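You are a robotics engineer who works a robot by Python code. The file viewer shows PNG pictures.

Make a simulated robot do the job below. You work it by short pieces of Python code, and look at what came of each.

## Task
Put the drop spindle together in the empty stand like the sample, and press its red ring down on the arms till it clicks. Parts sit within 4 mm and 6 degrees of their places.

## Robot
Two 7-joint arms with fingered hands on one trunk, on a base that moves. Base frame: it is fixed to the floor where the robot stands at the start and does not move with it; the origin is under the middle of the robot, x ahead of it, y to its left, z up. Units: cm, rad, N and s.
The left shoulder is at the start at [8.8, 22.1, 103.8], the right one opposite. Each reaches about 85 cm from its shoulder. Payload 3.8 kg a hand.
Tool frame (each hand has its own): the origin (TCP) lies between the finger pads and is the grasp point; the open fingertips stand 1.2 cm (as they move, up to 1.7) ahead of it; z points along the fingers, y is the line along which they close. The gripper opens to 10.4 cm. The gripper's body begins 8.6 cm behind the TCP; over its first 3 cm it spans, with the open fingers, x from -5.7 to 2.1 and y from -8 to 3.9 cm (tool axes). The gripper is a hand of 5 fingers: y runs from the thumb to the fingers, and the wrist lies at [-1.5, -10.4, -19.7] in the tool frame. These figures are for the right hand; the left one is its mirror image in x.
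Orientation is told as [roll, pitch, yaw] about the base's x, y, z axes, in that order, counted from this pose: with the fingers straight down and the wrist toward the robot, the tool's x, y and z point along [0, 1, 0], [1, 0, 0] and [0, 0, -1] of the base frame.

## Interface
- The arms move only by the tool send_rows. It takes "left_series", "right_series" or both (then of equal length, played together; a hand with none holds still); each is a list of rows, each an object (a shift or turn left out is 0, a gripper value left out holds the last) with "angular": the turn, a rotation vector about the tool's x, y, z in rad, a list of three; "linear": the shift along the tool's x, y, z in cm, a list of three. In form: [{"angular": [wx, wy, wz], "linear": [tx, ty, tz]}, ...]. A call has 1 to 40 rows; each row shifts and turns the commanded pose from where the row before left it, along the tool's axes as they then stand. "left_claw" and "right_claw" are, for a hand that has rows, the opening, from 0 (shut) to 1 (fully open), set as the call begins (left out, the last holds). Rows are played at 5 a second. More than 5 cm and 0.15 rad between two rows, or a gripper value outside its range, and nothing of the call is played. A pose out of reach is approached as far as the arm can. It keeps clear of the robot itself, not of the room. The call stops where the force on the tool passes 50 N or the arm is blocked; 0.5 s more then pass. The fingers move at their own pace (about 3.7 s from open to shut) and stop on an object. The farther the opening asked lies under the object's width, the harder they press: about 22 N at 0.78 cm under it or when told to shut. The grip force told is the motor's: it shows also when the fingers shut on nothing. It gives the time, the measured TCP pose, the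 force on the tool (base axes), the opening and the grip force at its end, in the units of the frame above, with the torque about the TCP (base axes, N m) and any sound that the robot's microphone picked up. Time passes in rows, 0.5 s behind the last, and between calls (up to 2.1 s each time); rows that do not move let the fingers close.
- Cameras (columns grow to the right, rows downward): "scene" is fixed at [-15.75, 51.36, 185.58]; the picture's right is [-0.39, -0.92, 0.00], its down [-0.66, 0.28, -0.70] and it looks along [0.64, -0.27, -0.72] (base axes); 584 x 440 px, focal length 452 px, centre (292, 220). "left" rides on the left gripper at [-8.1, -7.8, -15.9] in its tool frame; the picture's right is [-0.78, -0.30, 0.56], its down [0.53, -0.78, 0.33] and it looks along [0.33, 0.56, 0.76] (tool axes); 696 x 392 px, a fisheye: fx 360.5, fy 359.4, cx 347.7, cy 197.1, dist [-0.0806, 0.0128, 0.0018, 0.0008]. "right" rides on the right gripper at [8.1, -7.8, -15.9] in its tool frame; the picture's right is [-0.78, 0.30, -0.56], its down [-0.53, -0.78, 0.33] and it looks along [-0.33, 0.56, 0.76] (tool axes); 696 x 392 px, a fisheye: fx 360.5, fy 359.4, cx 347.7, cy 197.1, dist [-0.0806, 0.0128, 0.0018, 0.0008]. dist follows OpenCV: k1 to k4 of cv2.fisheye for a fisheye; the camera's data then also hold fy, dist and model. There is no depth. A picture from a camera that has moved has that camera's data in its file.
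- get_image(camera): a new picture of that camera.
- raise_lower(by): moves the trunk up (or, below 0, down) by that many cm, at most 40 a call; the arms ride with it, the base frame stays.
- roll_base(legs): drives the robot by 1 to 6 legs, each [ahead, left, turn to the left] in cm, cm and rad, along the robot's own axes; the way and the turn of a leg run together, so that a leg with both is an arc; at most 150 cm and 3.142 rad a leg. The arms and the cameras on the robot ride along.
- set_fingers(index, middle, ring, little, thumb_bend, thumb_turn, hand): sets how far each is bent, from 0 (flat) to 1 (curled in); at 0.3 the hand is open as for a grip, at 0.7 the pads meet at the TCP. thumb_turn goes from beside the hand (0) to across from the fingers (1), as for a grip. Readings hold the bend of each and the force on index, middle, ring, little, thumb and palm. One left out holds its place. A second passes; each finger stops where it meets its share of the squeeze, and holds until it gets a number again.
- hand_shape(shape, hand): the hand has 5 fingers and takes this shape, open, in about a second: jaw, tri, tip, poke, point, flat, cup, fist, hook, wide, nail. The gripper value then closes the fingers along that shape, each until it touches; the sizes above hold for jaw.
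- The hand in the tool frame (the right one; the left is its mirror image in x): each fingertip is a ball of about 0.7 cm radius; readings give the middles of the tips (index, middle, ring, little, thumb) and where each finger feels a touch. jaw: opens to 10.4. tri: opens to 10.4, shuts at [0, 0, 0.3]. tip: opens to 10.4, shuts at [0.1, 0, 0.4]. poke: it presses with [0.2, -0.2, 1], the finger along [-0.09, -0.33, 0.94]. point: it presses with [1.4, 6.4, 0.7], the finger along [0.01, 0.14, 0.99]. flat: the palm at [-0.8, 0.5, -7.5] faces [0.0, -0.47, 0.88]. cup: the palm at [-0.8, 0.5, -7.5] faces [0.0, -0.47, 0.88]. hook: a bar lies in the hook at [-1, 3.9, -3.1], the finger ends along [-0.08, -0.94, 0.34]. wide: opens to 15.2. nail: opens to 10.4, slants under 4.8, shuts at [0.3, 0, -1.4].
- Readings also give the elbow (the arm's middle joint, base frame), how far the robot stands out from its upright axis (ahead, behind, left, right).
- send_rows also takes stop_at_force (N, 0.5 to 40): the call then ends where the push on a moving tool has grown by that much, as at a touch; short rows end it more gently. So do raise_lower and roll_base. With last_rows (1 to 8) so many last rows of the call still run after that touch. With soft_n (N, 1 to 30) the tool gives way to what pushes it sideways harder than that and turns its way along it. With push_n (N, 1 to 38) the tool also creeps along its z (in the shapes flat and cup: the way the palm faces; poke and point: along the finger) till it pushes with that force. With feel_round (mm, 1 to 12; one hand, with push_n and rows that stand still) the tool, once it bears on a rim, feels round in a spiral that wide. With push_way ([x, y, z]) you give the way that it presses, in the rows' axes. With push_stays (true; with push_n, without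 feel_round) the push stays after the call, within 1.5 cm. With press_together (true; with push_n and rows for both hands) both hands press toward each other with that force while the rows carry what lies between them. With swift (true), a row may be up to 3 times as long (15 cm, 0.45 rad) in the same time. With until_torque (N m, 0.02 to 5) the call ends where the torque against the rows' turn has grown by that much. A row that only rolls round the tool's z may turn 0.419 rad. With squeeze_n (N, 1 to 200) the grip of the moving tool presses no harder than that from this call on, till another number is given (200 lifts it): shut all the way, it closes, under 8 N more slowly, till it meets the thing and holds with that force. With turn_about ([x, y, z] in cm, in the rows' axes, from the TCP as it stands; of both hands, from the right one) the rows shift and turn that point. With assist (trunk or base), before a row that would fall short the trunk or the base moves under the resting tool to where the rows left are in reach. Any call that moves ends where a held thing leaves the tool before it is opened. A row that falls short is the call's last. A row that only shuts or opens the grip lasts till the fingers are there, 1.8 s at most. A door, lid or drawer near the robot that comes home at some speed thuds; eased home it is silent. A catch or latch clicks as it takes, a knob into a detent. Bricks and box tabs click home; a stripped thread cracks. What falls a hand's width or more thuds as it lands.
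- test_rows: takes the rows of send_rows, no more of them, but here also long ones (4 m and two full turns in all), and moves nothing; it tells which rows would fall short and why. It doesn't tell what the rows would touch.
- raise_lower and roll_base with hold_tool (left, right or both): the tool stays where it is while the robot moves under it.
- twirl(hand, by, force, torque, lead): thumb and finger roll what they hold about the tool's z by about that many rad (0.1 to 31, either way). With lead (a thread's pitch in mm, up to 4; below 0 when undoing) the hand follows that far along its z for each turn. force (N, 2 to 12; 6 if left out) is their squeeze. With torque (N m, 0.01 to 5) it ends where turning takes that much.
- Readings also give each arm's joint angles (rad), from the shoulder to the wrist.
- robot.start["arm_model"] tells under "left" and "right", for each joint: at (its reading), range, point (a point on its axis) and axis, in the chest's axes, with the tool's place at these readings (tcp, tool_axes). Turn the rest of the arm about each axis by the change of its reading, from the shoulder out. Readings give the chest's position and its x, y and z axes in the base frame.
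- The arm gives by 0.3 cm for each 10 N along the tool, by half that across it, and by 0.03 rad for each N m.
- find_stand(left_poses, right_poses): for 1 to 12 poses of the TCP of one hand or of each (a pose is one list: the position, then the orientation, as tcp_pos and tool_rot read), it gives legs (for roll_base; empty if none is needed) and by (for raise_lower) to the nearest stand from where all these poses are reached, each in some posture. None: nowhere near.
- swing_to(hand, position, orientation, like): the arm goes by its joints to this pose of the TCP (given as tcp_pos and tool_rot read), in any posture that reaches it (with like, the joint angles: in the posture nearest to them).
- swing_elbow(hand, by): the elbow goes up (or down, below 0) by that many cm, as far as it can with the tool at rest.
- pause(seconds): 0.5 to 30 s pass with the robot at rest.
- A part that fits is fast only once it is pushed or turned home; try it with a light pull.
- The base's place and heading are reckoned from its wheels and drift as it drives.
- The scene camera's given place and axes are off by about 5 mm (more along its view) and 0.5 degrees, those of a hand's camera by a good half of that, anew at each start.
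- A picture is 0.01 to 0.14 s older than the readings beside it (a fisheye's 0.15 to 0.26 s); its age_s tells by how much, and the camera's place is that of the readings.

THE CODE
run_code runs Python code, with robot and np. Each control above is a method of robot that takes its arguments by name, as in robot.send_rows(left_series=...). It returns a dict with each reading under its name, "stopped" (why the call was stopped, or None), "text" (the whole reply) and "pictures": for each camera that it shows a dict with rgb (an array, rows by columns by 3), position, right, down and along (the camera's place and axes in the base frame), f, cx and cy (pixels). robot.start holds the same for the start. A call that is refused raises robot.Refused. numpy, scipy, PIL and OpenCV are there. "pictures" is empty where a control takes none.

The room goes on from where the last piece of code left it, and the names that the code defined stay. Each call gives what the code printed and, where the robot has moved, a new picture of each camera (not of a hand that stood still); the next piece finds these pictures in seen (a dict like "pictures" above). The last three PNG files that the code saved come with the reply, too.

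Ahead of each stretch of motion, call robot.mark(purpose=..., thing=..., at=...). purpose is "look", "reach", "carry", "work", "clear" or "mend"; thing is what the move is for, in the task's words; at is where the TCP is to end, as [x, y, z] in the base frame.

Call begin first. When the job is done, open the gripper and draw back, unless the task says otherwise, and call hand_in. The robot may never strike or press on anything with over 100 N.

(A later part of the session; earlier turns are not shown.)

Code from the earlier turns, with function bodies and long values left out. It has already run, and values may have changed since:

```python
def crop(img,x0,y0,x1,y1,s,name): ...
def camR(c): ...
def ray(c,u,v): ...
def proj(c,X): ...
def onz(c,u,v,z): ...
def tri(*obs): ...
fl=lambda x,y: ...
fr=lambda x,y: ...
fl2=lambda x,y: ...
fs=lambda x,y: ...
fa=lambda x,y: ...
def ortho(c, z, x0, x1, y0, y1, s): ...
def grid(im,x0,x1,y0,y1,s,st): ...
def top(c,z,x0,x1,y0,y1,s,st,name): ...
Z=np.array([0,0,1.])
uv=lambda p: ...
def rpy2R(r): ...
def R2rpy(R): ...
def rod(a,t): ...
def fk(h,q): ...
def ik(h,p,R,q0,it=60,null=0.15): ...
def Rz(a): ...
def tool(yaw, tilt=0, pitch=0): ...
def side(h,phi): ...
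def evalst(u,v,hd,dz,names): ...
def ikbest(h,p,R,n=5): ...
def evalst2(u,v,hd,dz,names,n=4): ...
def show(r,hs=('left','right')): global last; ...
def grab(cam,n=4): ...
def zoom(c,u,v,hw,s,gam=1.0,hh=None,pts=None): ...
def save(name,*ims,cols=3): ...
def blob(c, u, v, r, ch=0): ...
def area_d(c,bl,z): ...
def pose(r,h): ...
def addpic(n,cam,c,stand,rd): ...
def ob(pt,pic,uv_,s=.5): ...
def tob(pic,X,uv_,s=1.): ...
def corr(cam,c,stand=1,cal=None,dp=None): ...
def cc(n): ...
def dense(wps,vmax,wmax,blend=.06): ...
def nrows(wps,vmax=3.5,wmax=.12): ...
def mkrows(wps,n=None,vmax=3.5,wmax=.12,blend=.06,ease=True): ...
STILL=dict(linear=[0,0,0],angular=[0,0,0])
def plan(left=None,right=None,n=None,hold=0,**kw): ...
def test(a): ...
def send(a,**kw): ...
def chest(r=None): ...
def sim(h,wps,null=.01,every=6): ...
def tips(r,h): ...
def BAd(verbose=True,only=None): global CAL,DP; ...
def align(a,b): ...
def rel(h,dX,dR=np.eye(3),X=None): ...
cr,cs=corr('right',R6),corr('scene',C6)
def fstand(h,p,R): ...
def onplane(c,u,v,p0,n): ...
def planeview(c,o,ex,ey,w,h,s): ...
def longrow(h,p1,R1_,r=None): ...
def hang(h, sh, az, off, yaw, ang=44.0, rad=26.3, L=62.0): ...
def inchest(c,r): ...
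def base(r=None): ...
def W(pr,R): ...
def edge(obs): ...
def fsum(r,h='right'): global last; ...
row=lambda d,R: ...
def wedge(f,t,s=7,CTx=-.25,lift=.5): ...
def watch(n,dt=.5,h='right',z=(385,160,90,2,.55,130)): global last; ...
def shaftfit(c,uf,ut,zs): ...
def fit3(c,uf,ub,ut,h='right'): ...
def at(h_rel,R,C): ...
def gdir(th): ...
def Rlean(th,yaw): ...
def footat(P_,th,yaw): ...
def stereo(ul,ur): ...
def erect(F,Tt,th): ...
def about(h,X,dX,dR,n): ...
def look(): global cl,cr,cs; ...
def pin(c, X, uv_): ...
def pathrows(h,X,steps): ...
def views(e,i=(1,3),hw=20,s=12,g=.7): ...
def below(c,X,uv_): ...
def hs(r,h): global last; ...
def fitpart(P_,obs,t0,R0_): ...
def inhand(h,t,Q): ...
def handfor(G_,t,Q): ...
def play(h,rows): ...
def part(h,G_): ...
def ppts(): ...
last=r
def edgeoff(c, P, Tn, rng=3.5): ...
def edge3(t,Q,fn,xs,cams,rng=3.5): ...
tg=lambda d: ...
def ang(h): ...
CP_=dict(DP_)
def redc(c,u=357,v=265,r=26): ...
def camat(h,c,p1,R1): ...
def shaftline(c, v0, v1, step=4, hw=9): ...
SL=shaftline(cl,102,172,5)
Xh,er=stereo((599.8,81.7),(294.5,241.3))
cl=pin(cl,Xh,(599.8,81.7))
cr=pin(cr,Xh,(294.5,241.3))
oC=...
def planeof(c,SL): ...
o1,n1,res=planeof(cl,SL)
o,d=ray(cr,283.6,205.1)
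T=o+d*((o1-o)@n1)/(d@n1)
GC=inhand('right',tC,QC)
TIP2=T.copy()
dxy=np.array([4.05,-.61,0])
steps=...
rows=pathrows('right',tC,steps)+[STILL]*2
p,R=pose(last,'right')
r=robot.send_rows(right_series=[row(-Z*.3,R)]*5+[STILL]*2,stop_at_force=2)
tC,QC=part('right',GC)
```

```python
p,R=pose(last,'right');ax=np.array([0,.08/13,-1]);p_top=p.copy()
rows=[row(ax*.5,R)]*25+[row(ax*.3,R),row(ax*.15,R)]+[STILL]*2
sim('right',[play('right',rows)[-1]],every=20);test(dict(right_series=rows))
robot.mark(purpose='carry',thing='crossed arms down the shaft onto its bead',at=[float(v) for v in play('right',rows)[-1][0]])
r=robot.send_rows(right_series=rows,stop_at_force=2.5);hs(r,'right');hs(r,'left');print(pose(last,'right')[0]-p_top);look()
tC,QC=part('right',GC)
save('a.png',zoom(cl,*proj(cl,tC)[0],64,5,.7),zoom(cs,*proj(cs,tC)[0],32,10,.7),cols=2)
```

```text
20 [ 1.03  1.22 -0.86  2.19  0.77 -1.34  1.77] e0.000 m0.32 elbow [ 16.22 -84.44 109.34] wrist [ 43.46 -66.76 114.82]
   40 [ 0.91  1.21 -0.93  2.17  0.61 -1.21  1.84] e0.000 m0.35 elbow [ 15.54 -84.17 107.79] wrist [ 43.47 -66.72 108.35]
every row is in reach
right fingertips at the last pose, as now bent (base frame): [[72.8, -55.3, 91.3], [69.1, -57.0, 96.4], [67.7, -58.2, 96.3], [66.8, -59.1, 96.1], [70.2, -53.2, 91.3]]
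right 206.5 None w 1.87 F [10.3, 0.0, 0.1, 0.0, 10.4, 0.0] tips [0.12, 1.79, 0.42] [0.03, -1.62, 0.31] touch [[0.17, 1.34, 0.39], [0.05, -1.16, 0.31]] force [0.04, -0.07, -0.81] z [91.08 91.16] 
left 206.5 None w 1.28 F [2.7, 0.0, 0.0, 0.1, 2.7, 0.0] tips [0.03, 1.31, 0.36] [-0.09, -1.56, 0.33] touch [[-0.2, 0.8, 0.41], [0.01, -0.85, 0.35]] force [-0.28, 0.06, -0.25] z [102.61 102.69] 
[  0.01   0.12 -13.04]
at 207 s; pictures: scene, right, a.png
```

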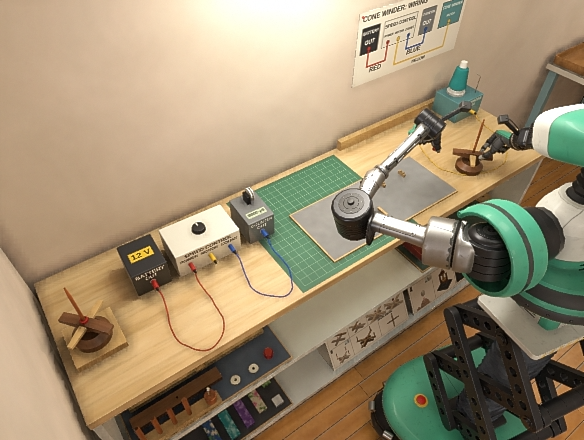

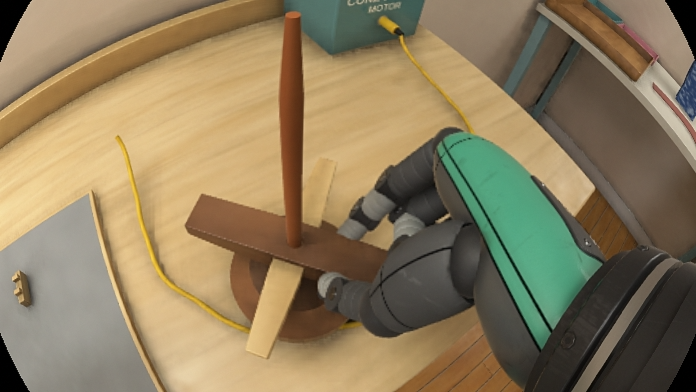

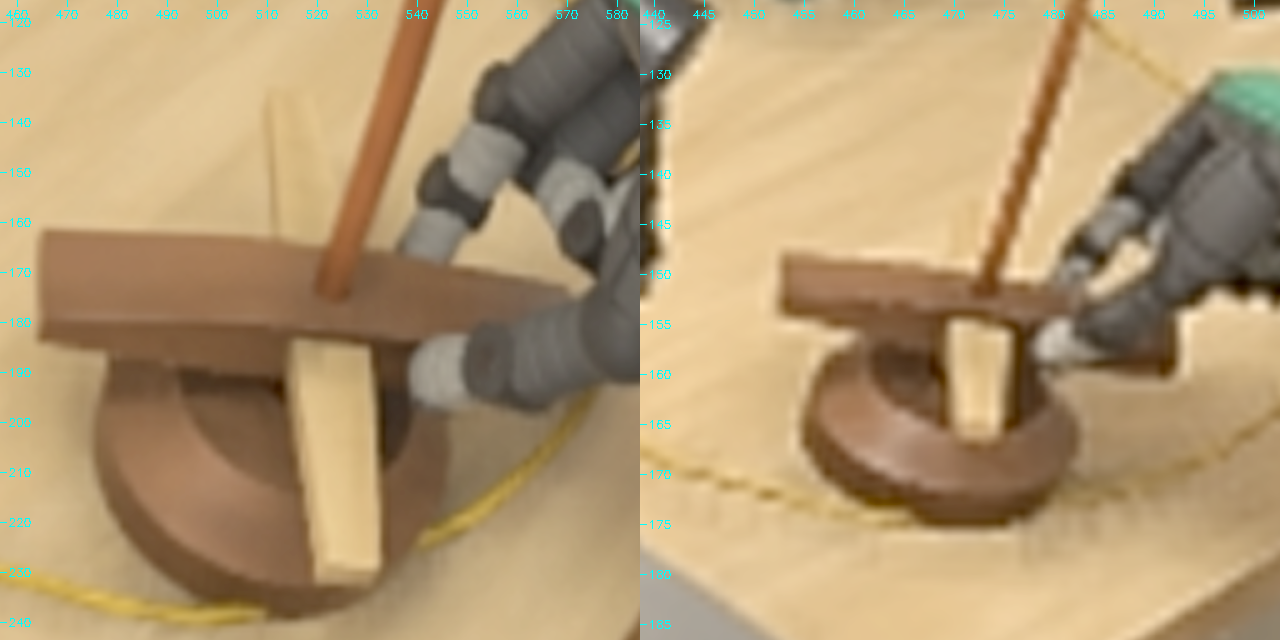

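```python
save('a.png',zoom(cl,*proj(cl,TIP2)[0],15,13,.8),zoom(cr,293,22,20,10,.8))
p,R=pose(last,'right');print(p,tC)
for p1,dy in(([66,-70,100],15),([68,-71,100],25),([64,-69,100],8)):
    c2=camat('right',cr,np.array(p1,float),Rz(dy)@R);print(p1,c2['position'],proj(c2,np.array([TIP2,TIP2+Z*3,TIP2-Z*13])).round().tolist())
wr=[(p-R[:,2]*4,R),(np.array([66,-70,100.]),Rz(15)@R)]
sim('right',wr,every=10)
Rl=tool(-38,-28)
sim('left',[(TIP2+Z*3,Rl),(TIP2-Z*12,Rl)],every=10)
```

```text
[ 71.44 -54.35  91.41] [ 73.16 -52.07  90.82]
[66, -70, 100] [ 58.78 -66.96 117.86] [[60.0, 124.0], [43.0, 90.0], [125.0, 223.0]]
[68, -71, 100] [ 60.36 -69.26 117.86] [[69.0, 110.0], [53.0, 77.0], [129.0, 212.0]]
[64, -69, 100] [ 57.2  -65.1  117.86] [[60.0, 125.0], [42.0, 91.0], [125.0, 224.0]]
   10 [ 0.91  1.34 -0.84  2.23  0.75 -1.19  1.78] e0.000 m0.29 elbow [ 12.9  -85.04 110.54] wrist [ 41.57 -68.9  112.01]
   20 [ 0.9   1.56 -0.82  2.22  0.96 -0.97  1.61] e0.000 m0.30 elbow [  8.31 -85.3  115.05] wrist [ 39.24 -74.1  113.68]
   30 [ 0.9   1.75 -0.83  2.16  1.22 -0.77  1.35] e0.000 m0.35 elbow [  4.67 -84.45 118.9 ] wrist [ 37.   -79.37 115.26]
   40 [ 0.93  1.87 -0.88  2.07  1.56 -0.66  0.96] e0.000 m0.44 elbow [  2.23 -83.37 121.15] wrist [ 34.86 -84.64 116.85]
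   10 [ 1.55  0.44 -1.21  1.68  1.25 -1.11  1.  ] e0.000 m0.83 elbow [ 49.93  -9.1  112.1 ] wrist [ 57.85 -39.59 121.68]
   20 [ 1.62  0.11 -1.19  1.25  1.4  -1.1   0.67] e0.000 m0.51 elbow [ 49.73 -18.87 113.95] wrist [ 60.68 -48.37 123.66]
   30 [ 1.56 -0.03 -1.22  1.05  1.43 -1.03  0.49] e0.000 m0.38 elbow [ 48.56 -22.6  112.25] wrist [ 61.79 -52.03 118.82]
   40 [ 1.41 -0.02 -1.29  1.04  1.38 -0.89  0.44] e0.000 m0.38 elbow [ 47.8  -22.27 107.83] wrist [ 61.79 -52.03 109.51]
at 207 s; pictures: a.png
```

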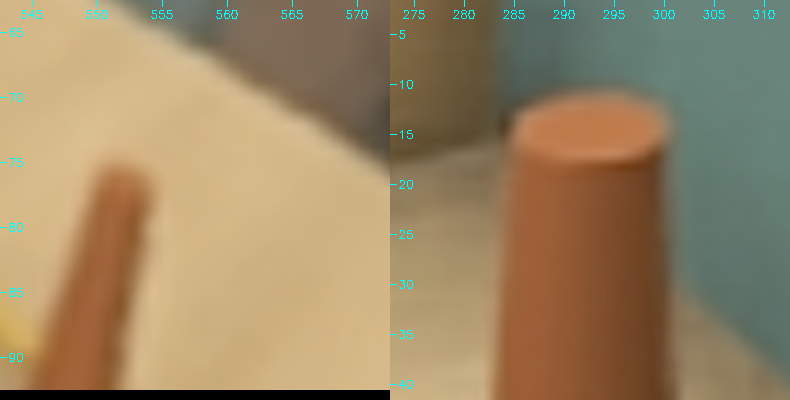

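```python
print('tip now',stereo((552,76.4),(292.7,14.3)))
robot.mark(purpose='clear',thing='crossed arms',at=[66,-69,100])
r=robot.send_rows(right_series=[STILL],right_claw=.42);hs(r,'right')
if max(r['right_finger forces'])<.5 and r['right_grip_width']>3.5:
    p,R=pose(last,'right');pl,Rl0=pose(last,'left')
    gR=np.array([-.03,-.12,.35])+Rl0.T@(-Z*.47);xC=Rz(52)[:,0]
    wr=[(p-R[:,2]*4,R),(np.array([66,-69,100.]),Rz(15)@R)]
    wl=[(TIP2+xC*2+Z*2.2-Rl@gR+[-1.5,8,-.3],tool(-28,-28)),(TIP2+xC*2+Z*2.2-Rl@gR,Rl)]
    a=plan(left=wl,right=wr,vmax=1.6,wmax=.08,hold=3);test(a)
    robot.mark(purpose='carry',thing='red ring to the shaft tip (right hand draws back)',at=[float(v) for v in wl[-1][0]])
    r=robot.send_rows(**a);hs(r,'left');hs(r,'right')
look();print(redc(cl))
save('a.png',zoom(cl,370,265,40,8,.8),zoom(cr,*proj(cr,TIP2+Z)[0],40,8,.8),cols=2)
```

```text
tip now (array([ 73.75, -52.16, 104.59]), [0.05, 0.05])
right 208.4 None w 4.25 F [0.1, 0.0, 0.1, 0.0, 0.0, 0.0] tips [-0.02, 2.94, 0.55] [-0.02, -3.02, 0.3] touch [] force [-0.03, 0.12, -0.23] z [90.92 91.19] 
every row is in reach
left fingertips at the last pose, as now bent (base frame): [[75.5, -51.6, 107.5], [76.3, -47.9, 112.2], [77.3, -46.3, 112.1], [78.0, -45.1, 112.0], [73.2, -49.9, 107.6]]
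right fingertips at the last pose, as now bent (base frame): [[68.7, -70.1, 99.7], [64.3, -71.6, 103.9], [63.3, -73.1, 104.0], [62.6, -74.3, 103.9], [63.3, -67.6, 99.9]]
left 212.1 None w 1.28 F [2.7, 0.0, 0.0, 0.0, 2.7, 0.0] tips [0.03, 1.31, 0.36] [-0.09, -1.56, 0.33] touch [[-0.08, 0.72, 0.41], [0.03, -0.84, 0.31]] force [0.44, -0.15, 0.19] z [107.49 107.57] 
right 212.1 None w 4.25 F [0.1, 0.1, 0.1, 0.1, 0.0, 0.0] tips [-0.02, 2.94, 0.55] [-0.02, -3.02, 0.3] touch [] force [-0.03, 0.05, 0.1] z [ 99.77 100.  ] 
(np.float64(355.7), np.float64(263.48), 475)
at 212 s; pictures: scene, right, left, a.png
```

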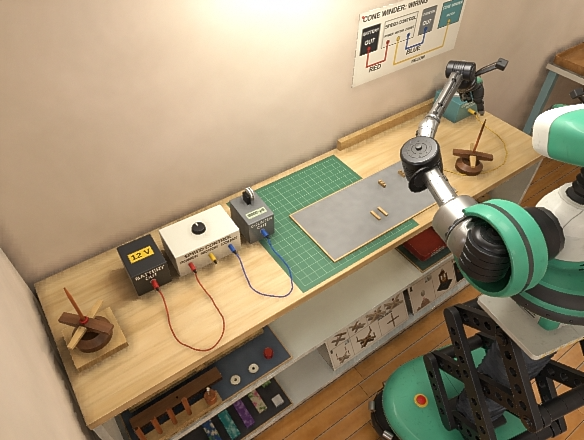

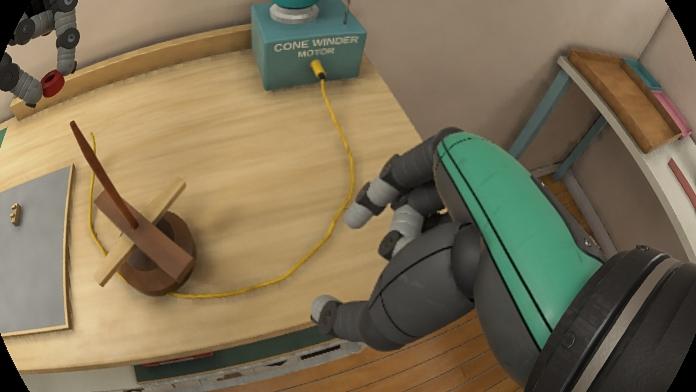

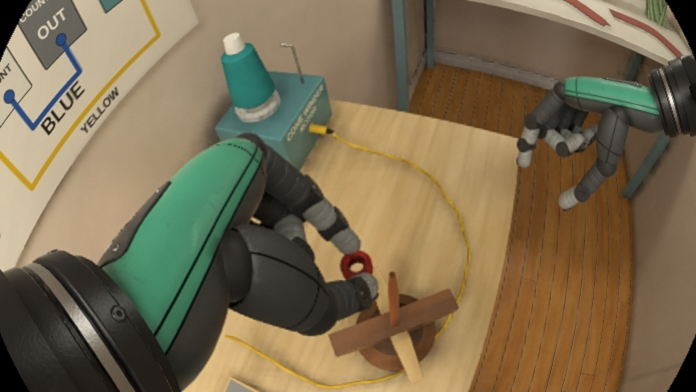

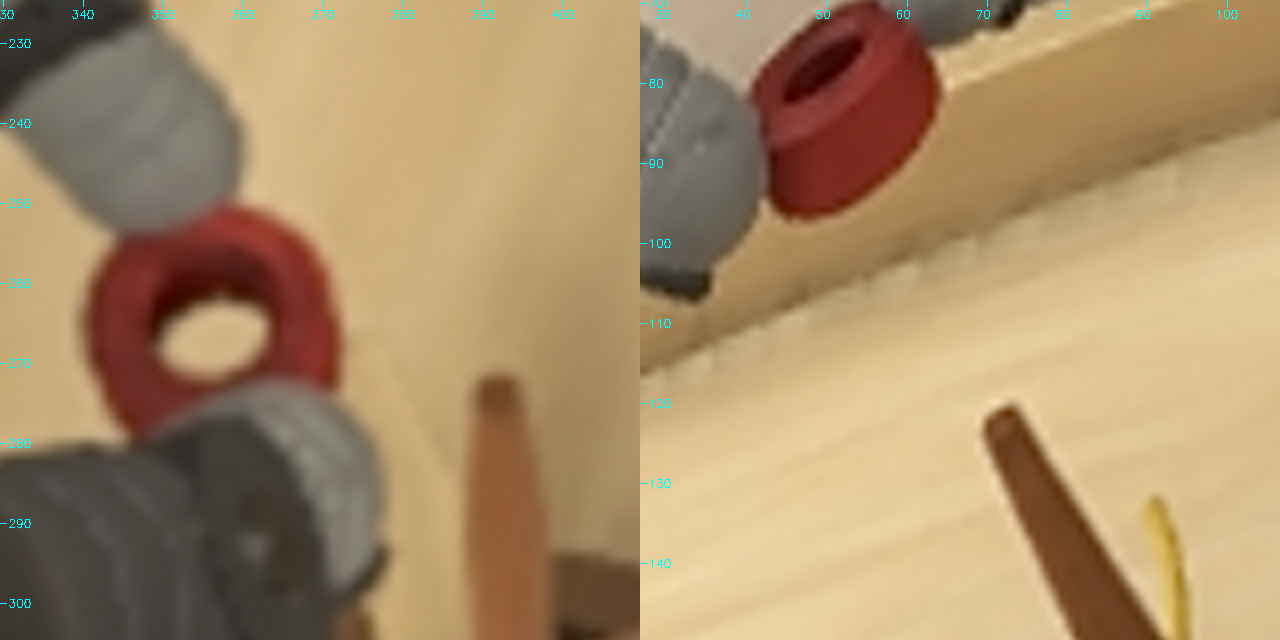

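```python
T,er=stereo((391.7,274.1),(72,121.8));print('tip',T,er)
cl=pin(cl,T,(391.7,274.1));cr=pin(cr,T,(72,121.8))
Xt,er=stereo((356.3,263.7),(50,77.3));print('ring top',Xt,er,Xt-T)
Xc,er=stereo((356.3,267),(52.8,83.3));print('ring mid',Xc,er,Xc-T)
th_=np.linspace(0,2*np.pi,33)
circ=lambda c_,r_,Q=np.eye(3):c_+r_*np.c_[np.cos(th_),np.sin(th_),0*th_]@Q.T
e=np.r_[circ(Xc+Z*.5,.45),circ(Xc+Z*.4,.9),circ(Xc-Z*.4,.9),circ(Xc-Z*.5,.45)]
save('a.png',zoom(cl,357,266,22,14,.7,pts=e),zoom(cr,53,83,22,14,.7,pts=e),zoom(cl,394,322,22,14,.7),zoom(cr,133,224,22,14,.6),cols=2)
```

```text
tip [ 73.14 -52.31 104.8 ] [0.02, 0.02]
ring top [ 74.53 -50.94 107.67] [0.0, 0.0] [1.39 1.37 2.87]
ring mid [ 74.58 -50.92 107.13] [0.01, 0.01] [1.44 1.39 2.33]
at 212 s; pictures: a.png
```

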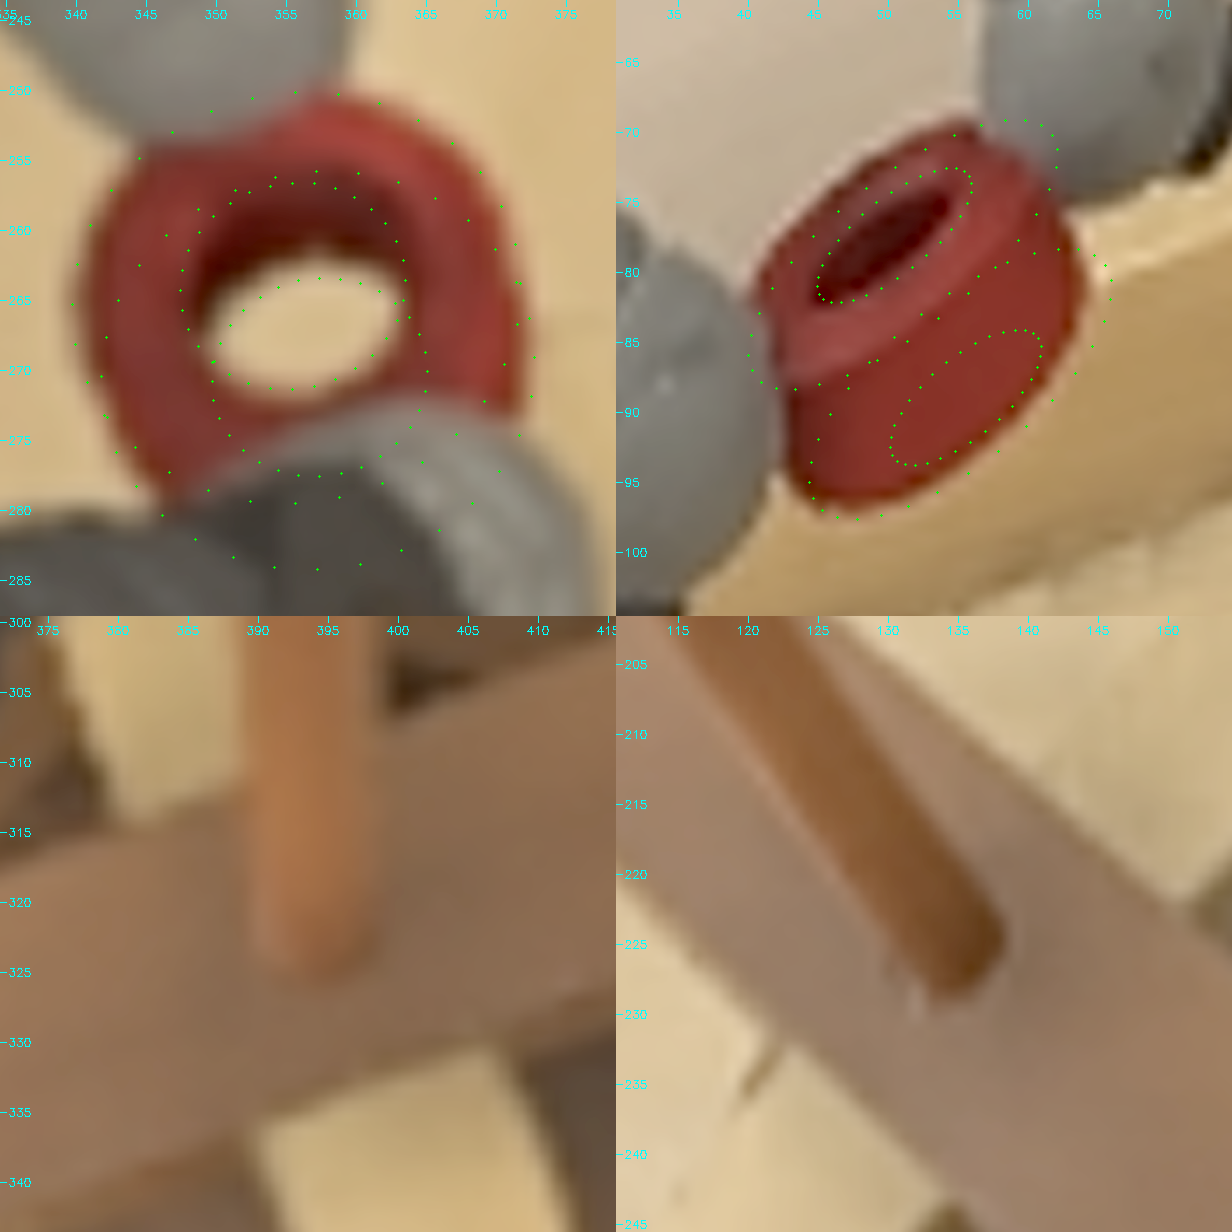

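```python
B,er=stereo((394.3,322),(134.8,225.5));print('shaft at cross top',B,er,B-T);SB=B-T
dxy=-np.array([1.41,1.40,0])
steps=[(dxy*f+Z*z,np.eye(3)) for f,z in((.15,-.1),(.38,-.3),(.62,-.55),(.82,-.8),(.95,-1.1),(1,-1.4),(1,-1.65))]
rows=pathrows('left',Xc,steps)+[STILL]*2
robot.mark(purpose='carry',thing='red ring onto the shaft',at=[float(v) for v in play('left',rows)[-1][0]])
r=robot.send_rows(left_series=rows);hs(r,'left');look()
save('a.png',zoom(cl,357,280,40,8,.7),zoom(cr,72,122,22,14,.7),cols=2)
```

```text
shaft at cross top [ 73.1  -52.26  91.6 ] [0.02, 0.02] [ -0.04   0.05 -13.2 ]
left 214.0 None w 1.28 F [2.7, 0.1, 0.0, 0.0, 2.7, 0.0] tips [0.03, 1.31, 0.36] [-0.09, -1.56, 0.33] touch [[-0.1, 0.81, 0.39], [-0.04, -0.88, 0.32]] force [0.08, -0.02, 0.26] z [105.76 105.84]
at 214 s; pictures: scene, left, a.png
```

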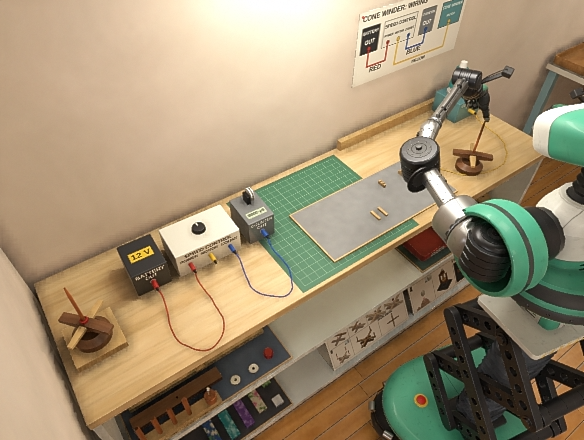

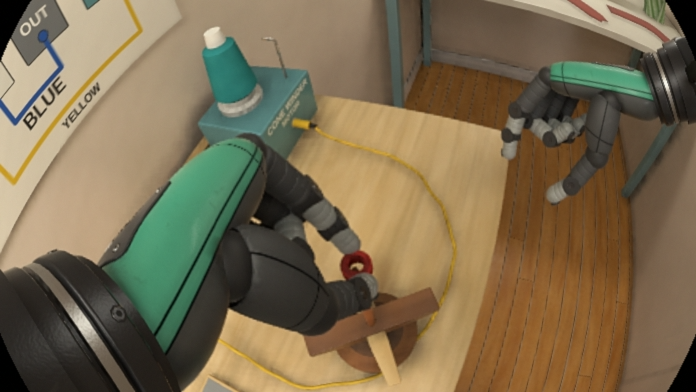

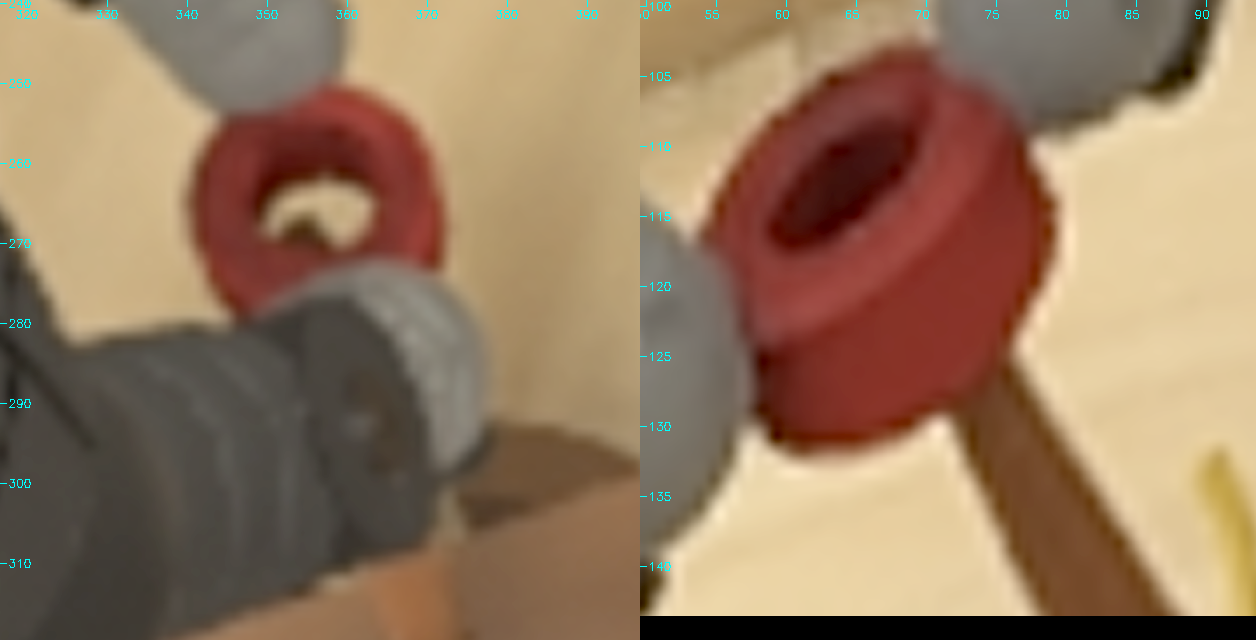

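```python
cl=pin(cl,T,(354.3,270.3));cr=pin(cr,T,(72,121.8))
Xt,er=stereo((356.3,263.7),(64.2,112.2));print('ring top',er,Xt-T)
Xc,er=stereo((356.3,267),(66.5,117.7));print('ring mid',er,Xc-T)
```

```text
ring top [0.03, 0.03] [-0.28 -0.05  1.18]
ring mid [0.05, 0.05] [-0.25 -0.01  0.7 ]
at 214 s; pictures: none, as the robot has not moved
```

```python
print(pose(last,'left')[0]-play('left',[STILL])[0][0],pose(last,'left')[0])
dxy=np.array([.23,.04,0])
steps=[(dxy*f+Z*z,np.eye(3)) for f,z in((.7,0),(1,-.1),(1,-.3),(1,-.6),(1,-.9),(1,-1.25))]
r=robot.send_rows(left_series=pathrows('left',Xc,steps)+[STILL]*2,stop_at_force=2);hs(r,'left');look();print(pose(last,'left')[0])
save('a.png',zoom(cl,357,266,22,14,.7),zoom(cr,72,126,22,14,.7),cols=2)
```

```text
[0. 0. 0.] [ 73.22 -52.11 106.09]
left 216.0 None w 1.28 F [2.7, 0.0, 0.1, 0.0, 2.7, 0.0] tips [0.03, 1.31, 0.36] [-0.09, -1.56, 0.33] touch [[-0.08, 0.78, 0.38], [-0.04, -0.88, 0.32]] force [-0.25, -0.17, -0.64] z [104.63 104.71] 
[ 73.4  -51.98 104.96]
at 216 s; pictures: scene, left, a.png
```

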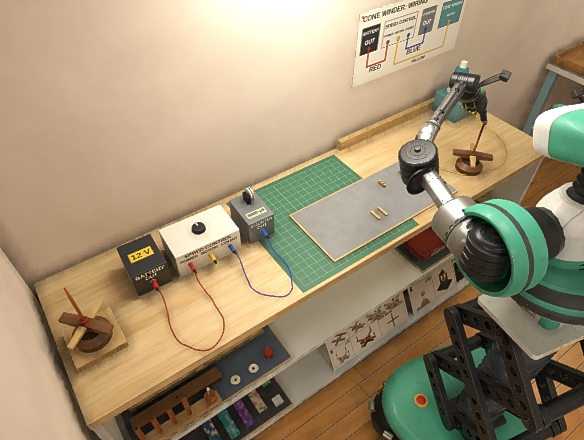

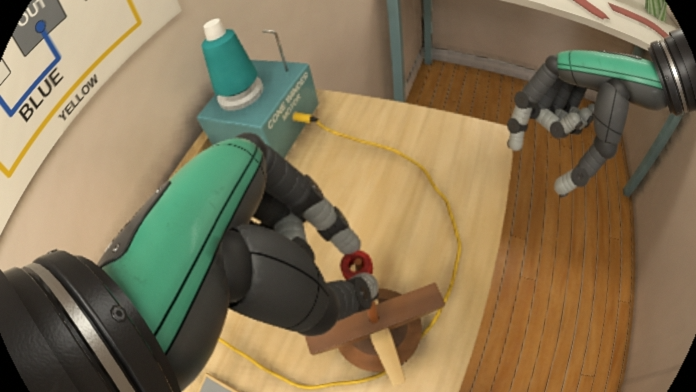

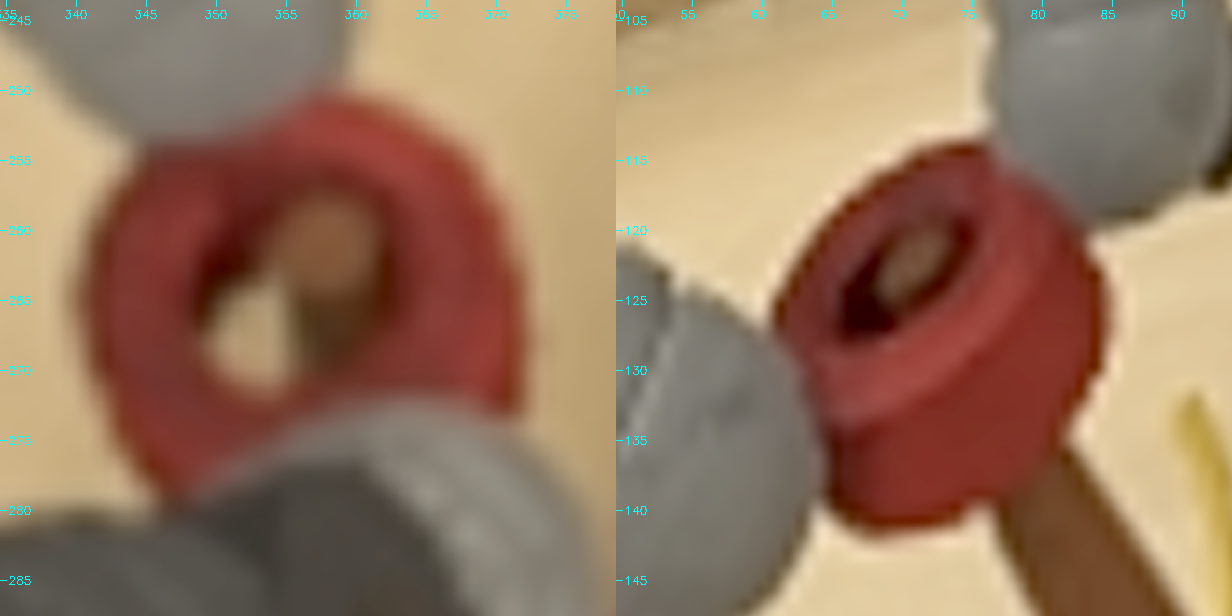

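```python
c1=pin(cl,T,(358,260.8));c2=pin(cr,T,(71.3,122.1));Xt=tri((c1,356.3,263.7),(c2,70.4,123.2))[0];print(Xt-T)
p,R=pose(last,'left');pl_top=p.copy();cor=np.array([-.01,-.12,0])
rows=[row(cor*.5-Z*.3,R),row(cor*.5-Z*.4,R)]+[row(SB/13.2*.5,R)]*20+[row(-Z*.3,R)]*3+[row(-Z*.2,R)]*2+[STILL]*2
robot.mark(purpose='carry',thing='red ring down the shaft to the arms',at=[float(v) for v in play('left',rows)[-1][0]])
r=robot.send_rows(left_series=rows,stop_at_force=2.5);hs(r,'left');print(pose(last,'left')[0]-pl_top);look()
g=tips(last,'left')[[0,4]].mean(0)
save('a.png',zoom(cl,357,262,40,8,.7),zoom(cr,*proj(cr,g)[0],32,10,.6),cols=2)
```

```text
[ 0.03  0.16 -0.11]
left 222.0 None w 1.28 F [2.7, 0.0, 0.0, 0.0, 2.8, 0.0] tips [0.03, 1.31, 0.36] [-0.09, -1.56, 0.33] touch [[-0.17, 0.72, 0.39], [-0.02, -0.91, 0.37]] force [0.21, 0.09, 0.46] z [92.63 92.71] 
[ -0.02  -0.08 -12.  ]
at 222 s; pictures: scene, left, a.png
```

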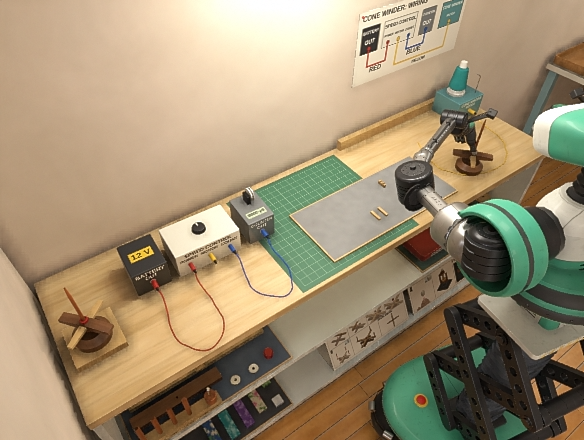

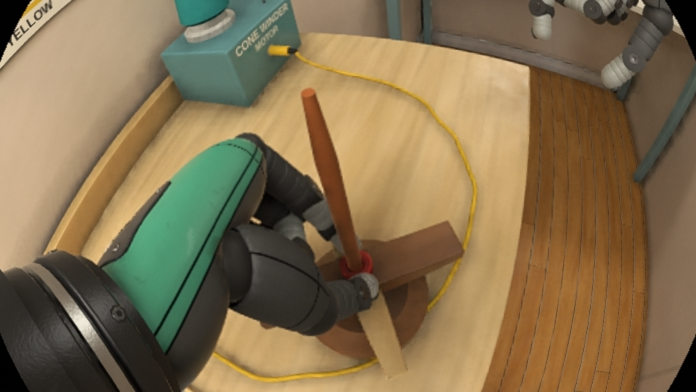

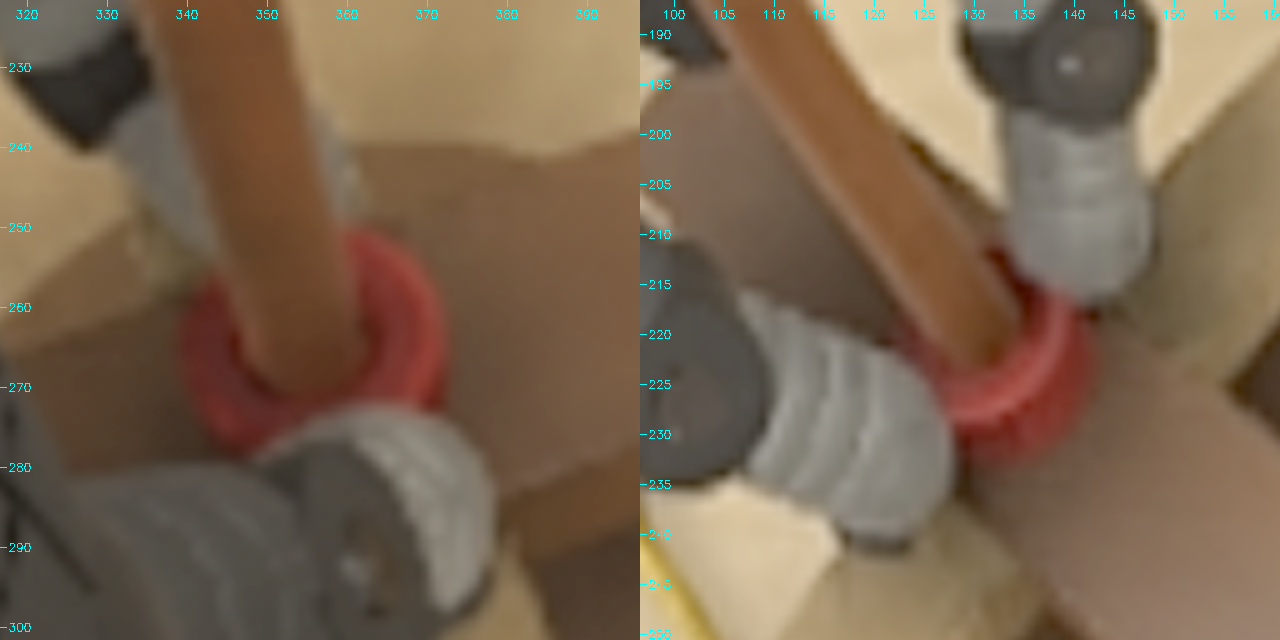

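```python
p,R=pose(last,'left');way=[float(v) for v in R.T@(-Z)]
robot.mark(purpose='work',thing='press the red ring down on the arms till it clicks',at=[float(v) for v in p-Z*.3])
r=robot.send_rows(left_series=[STILL]*5,push_n=2.5,push_way=way);hs(r,'left');print(pose(last,'left')[0]-pl_top)
r=robot.send_rows(left_series=[STILL]*5,left_claw=0,squeeze_n=16);hs(r,'left');print(pose(last,'left')[0]-pl_top);print(r['text'][-500:])
look();g=tips(last,'left')[[0,4]].mean(0);print(redc(cl));ang('left')
save('a.png',zoom(cl,357,262,40,8,.7),zoom(cr,129,219,32,10,.6),cols=2)
```

```text
left 223.4 None w 1.28 F [2.9, 0.0, 0.0, 0.1, 3.0, 0.1] tips [0.03, 1.31, 0.36] [-0.09, -1.56, 0.33] touch [[-0.07, 0.78, 0.38], [0.01, -0.9, 0.26]] force [0.25, 0.06, 1.64] z [92.46 92.54] snap
[ -0.05  -0.28 -12.17]
left 224.6 None w 1.27 F [6.7, 0.1, 0.0, 0.0, 6.7, 0.0] tips [-0.13, 1.3, 0.36] [0.03, -1.4, 0.32] touch [[-0.08, 0.8, 0.42], [-0.03, -0.92, 0.34]] force [0.24, 0.34, 1.35] z [92.54 92.49] 
[ -0.06  -0.29 -12.17]
-0.35, -4.68], [-2.5, -0.72, -5.46], [-3.69, -0.85, -6.23], [-0.02, -3.02, 0.3]]
right_joint angles: [0.955, 1.855, -0.887, 2.1, 1.501, -0.672, 1.021]
right_elbow: [20.02, -81.28, 120.94]
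left joints allow a turn about the tool's z of: [0.698, -1.047]
trunk travel left (down, up): [-23.1, 22.5]
robot x, y, heading: [18.54, -30.02, -0.003]
stands out: [62.6, 34.2, 35.8, 57.4]
chest position: [19.28, -30.3, 115.87]
chest axes: [[0.9911, 0.0, -0.1332], [0.0, 1.0, 0.0001], [0.1332, -0.0001, 0.9911]]
(np.float64(358.03), np.float64(262.55), 429)
0 [-0.38  0.32 -0.08] -9.0
4 [ 0.34 -0.35  0.01] 1.0
at 225 s; pictures: scene, a.png
```

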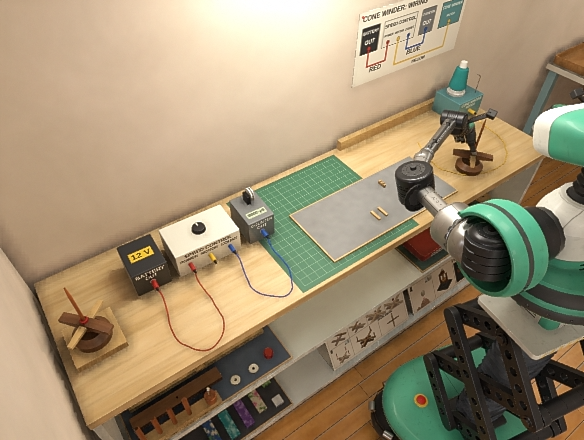

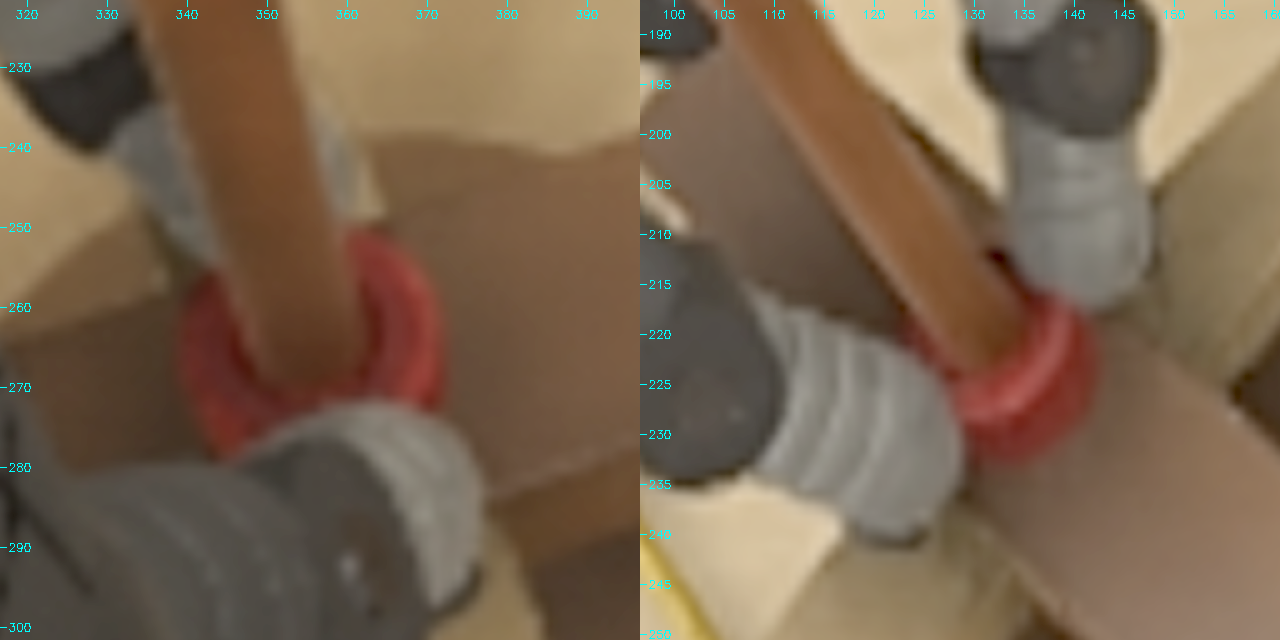

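```python
r=robot.send_rows(left_series=[STILL]*7,push_n=9,push_way=way);hs(r,'left');print(pose(last,'left')[0]-pl_top)
look();crA=cr;clA=cl
p,R=pose(last,'left')
robot.mark(purpose='work',thing='light pull on the red ring to check that it holds',at=[float(v) for v in p+Z*.65])
r=robot.send_rows(left_series=[row(Z*.22,R)]*3+[STILL]*2,stop_at_force=14);hs(r,'left');print(pose(last,'left')[0]-pl_top)
look();crB=cr;clB=cl
save('a.png',*[zoom(c,u,v,25,8,.6) for c in(crA,crB) for u,v in((72,124),(131,222),(180,268))])
```

```text
left 226.2 None w 1.25 F [16.1, 0.1, 0.0, 0.0, 15.7, 0.0] tips [-0.38, 1.28, 0.37] [-0.27, -1.38, 0.29] touch [[-0.33, 0.76, 0.43], [-0.22, -0.86, 0.35]] force [0.48, 0.4, 5.95] z [92.35 92.35] 
[ -0.13  -0.17 -12.47]
left 227.5 None w 1.23 F [7.6, 0.0, 0.1, 0.1, 7.3, 0.0] tips [-0.1, 1.26, 0.37] [-0.17, -1.47, 0.27] touch [[-0.09, 0.8, 0.38], [-0.19, -0.92, 0.25]] force [0.02, -0.43, 0.61] z [92.31 92.43] 
[  0.07  -0.15 -12.37]
at 228 s; pictures: scene, a.png
```

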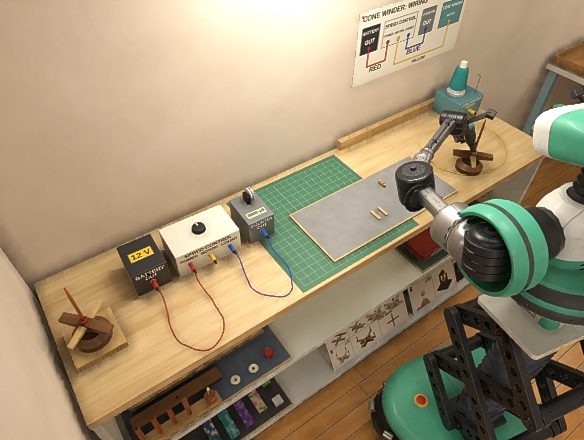

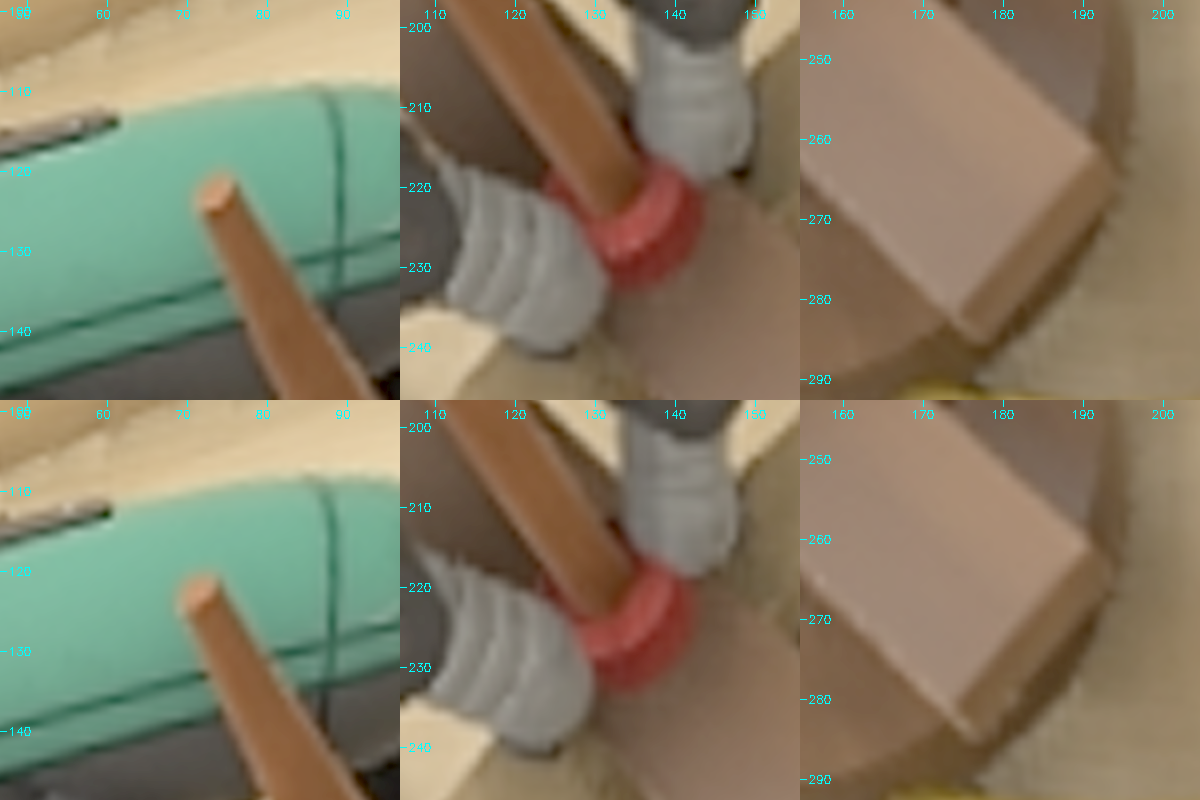

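```python
r=robot.send_rows(left_series=[row(Z*.2,R)]*3+[STILL]*2,stop_at_force=5);hs(r,'left');print(pose(last,'left')[0]-pl_top)
look();crC=cr;clC=cl
save('a.png',*[zoom(c,u,v,25,8,.6) for c in(crB,crC) for u,v in((72,124),(131,222),(180,268))])
save('b.png',*[zoom(c,u,v,25,8,.6) for c in(clB,clC) for u,v in((308,100),(357,262),(450,240))])
```

```text
left 228.7 None w 1.22 F [7.0, 0.0, 0.0, 0.1, 6.6, 0.0] tips [-0.1, 1.26, 0.37] [-0.17, -1.47, 0.27] touch [[-0.1, 0.84, 0.4], [-0.11, -0.93, 0.26]] force [0.24, -0.38, -0.79] z [92.97 93.09] 
[ -0.09  -0.16 -11.71]
at 229 s; pictures: scene, left, a.png, b.png
```

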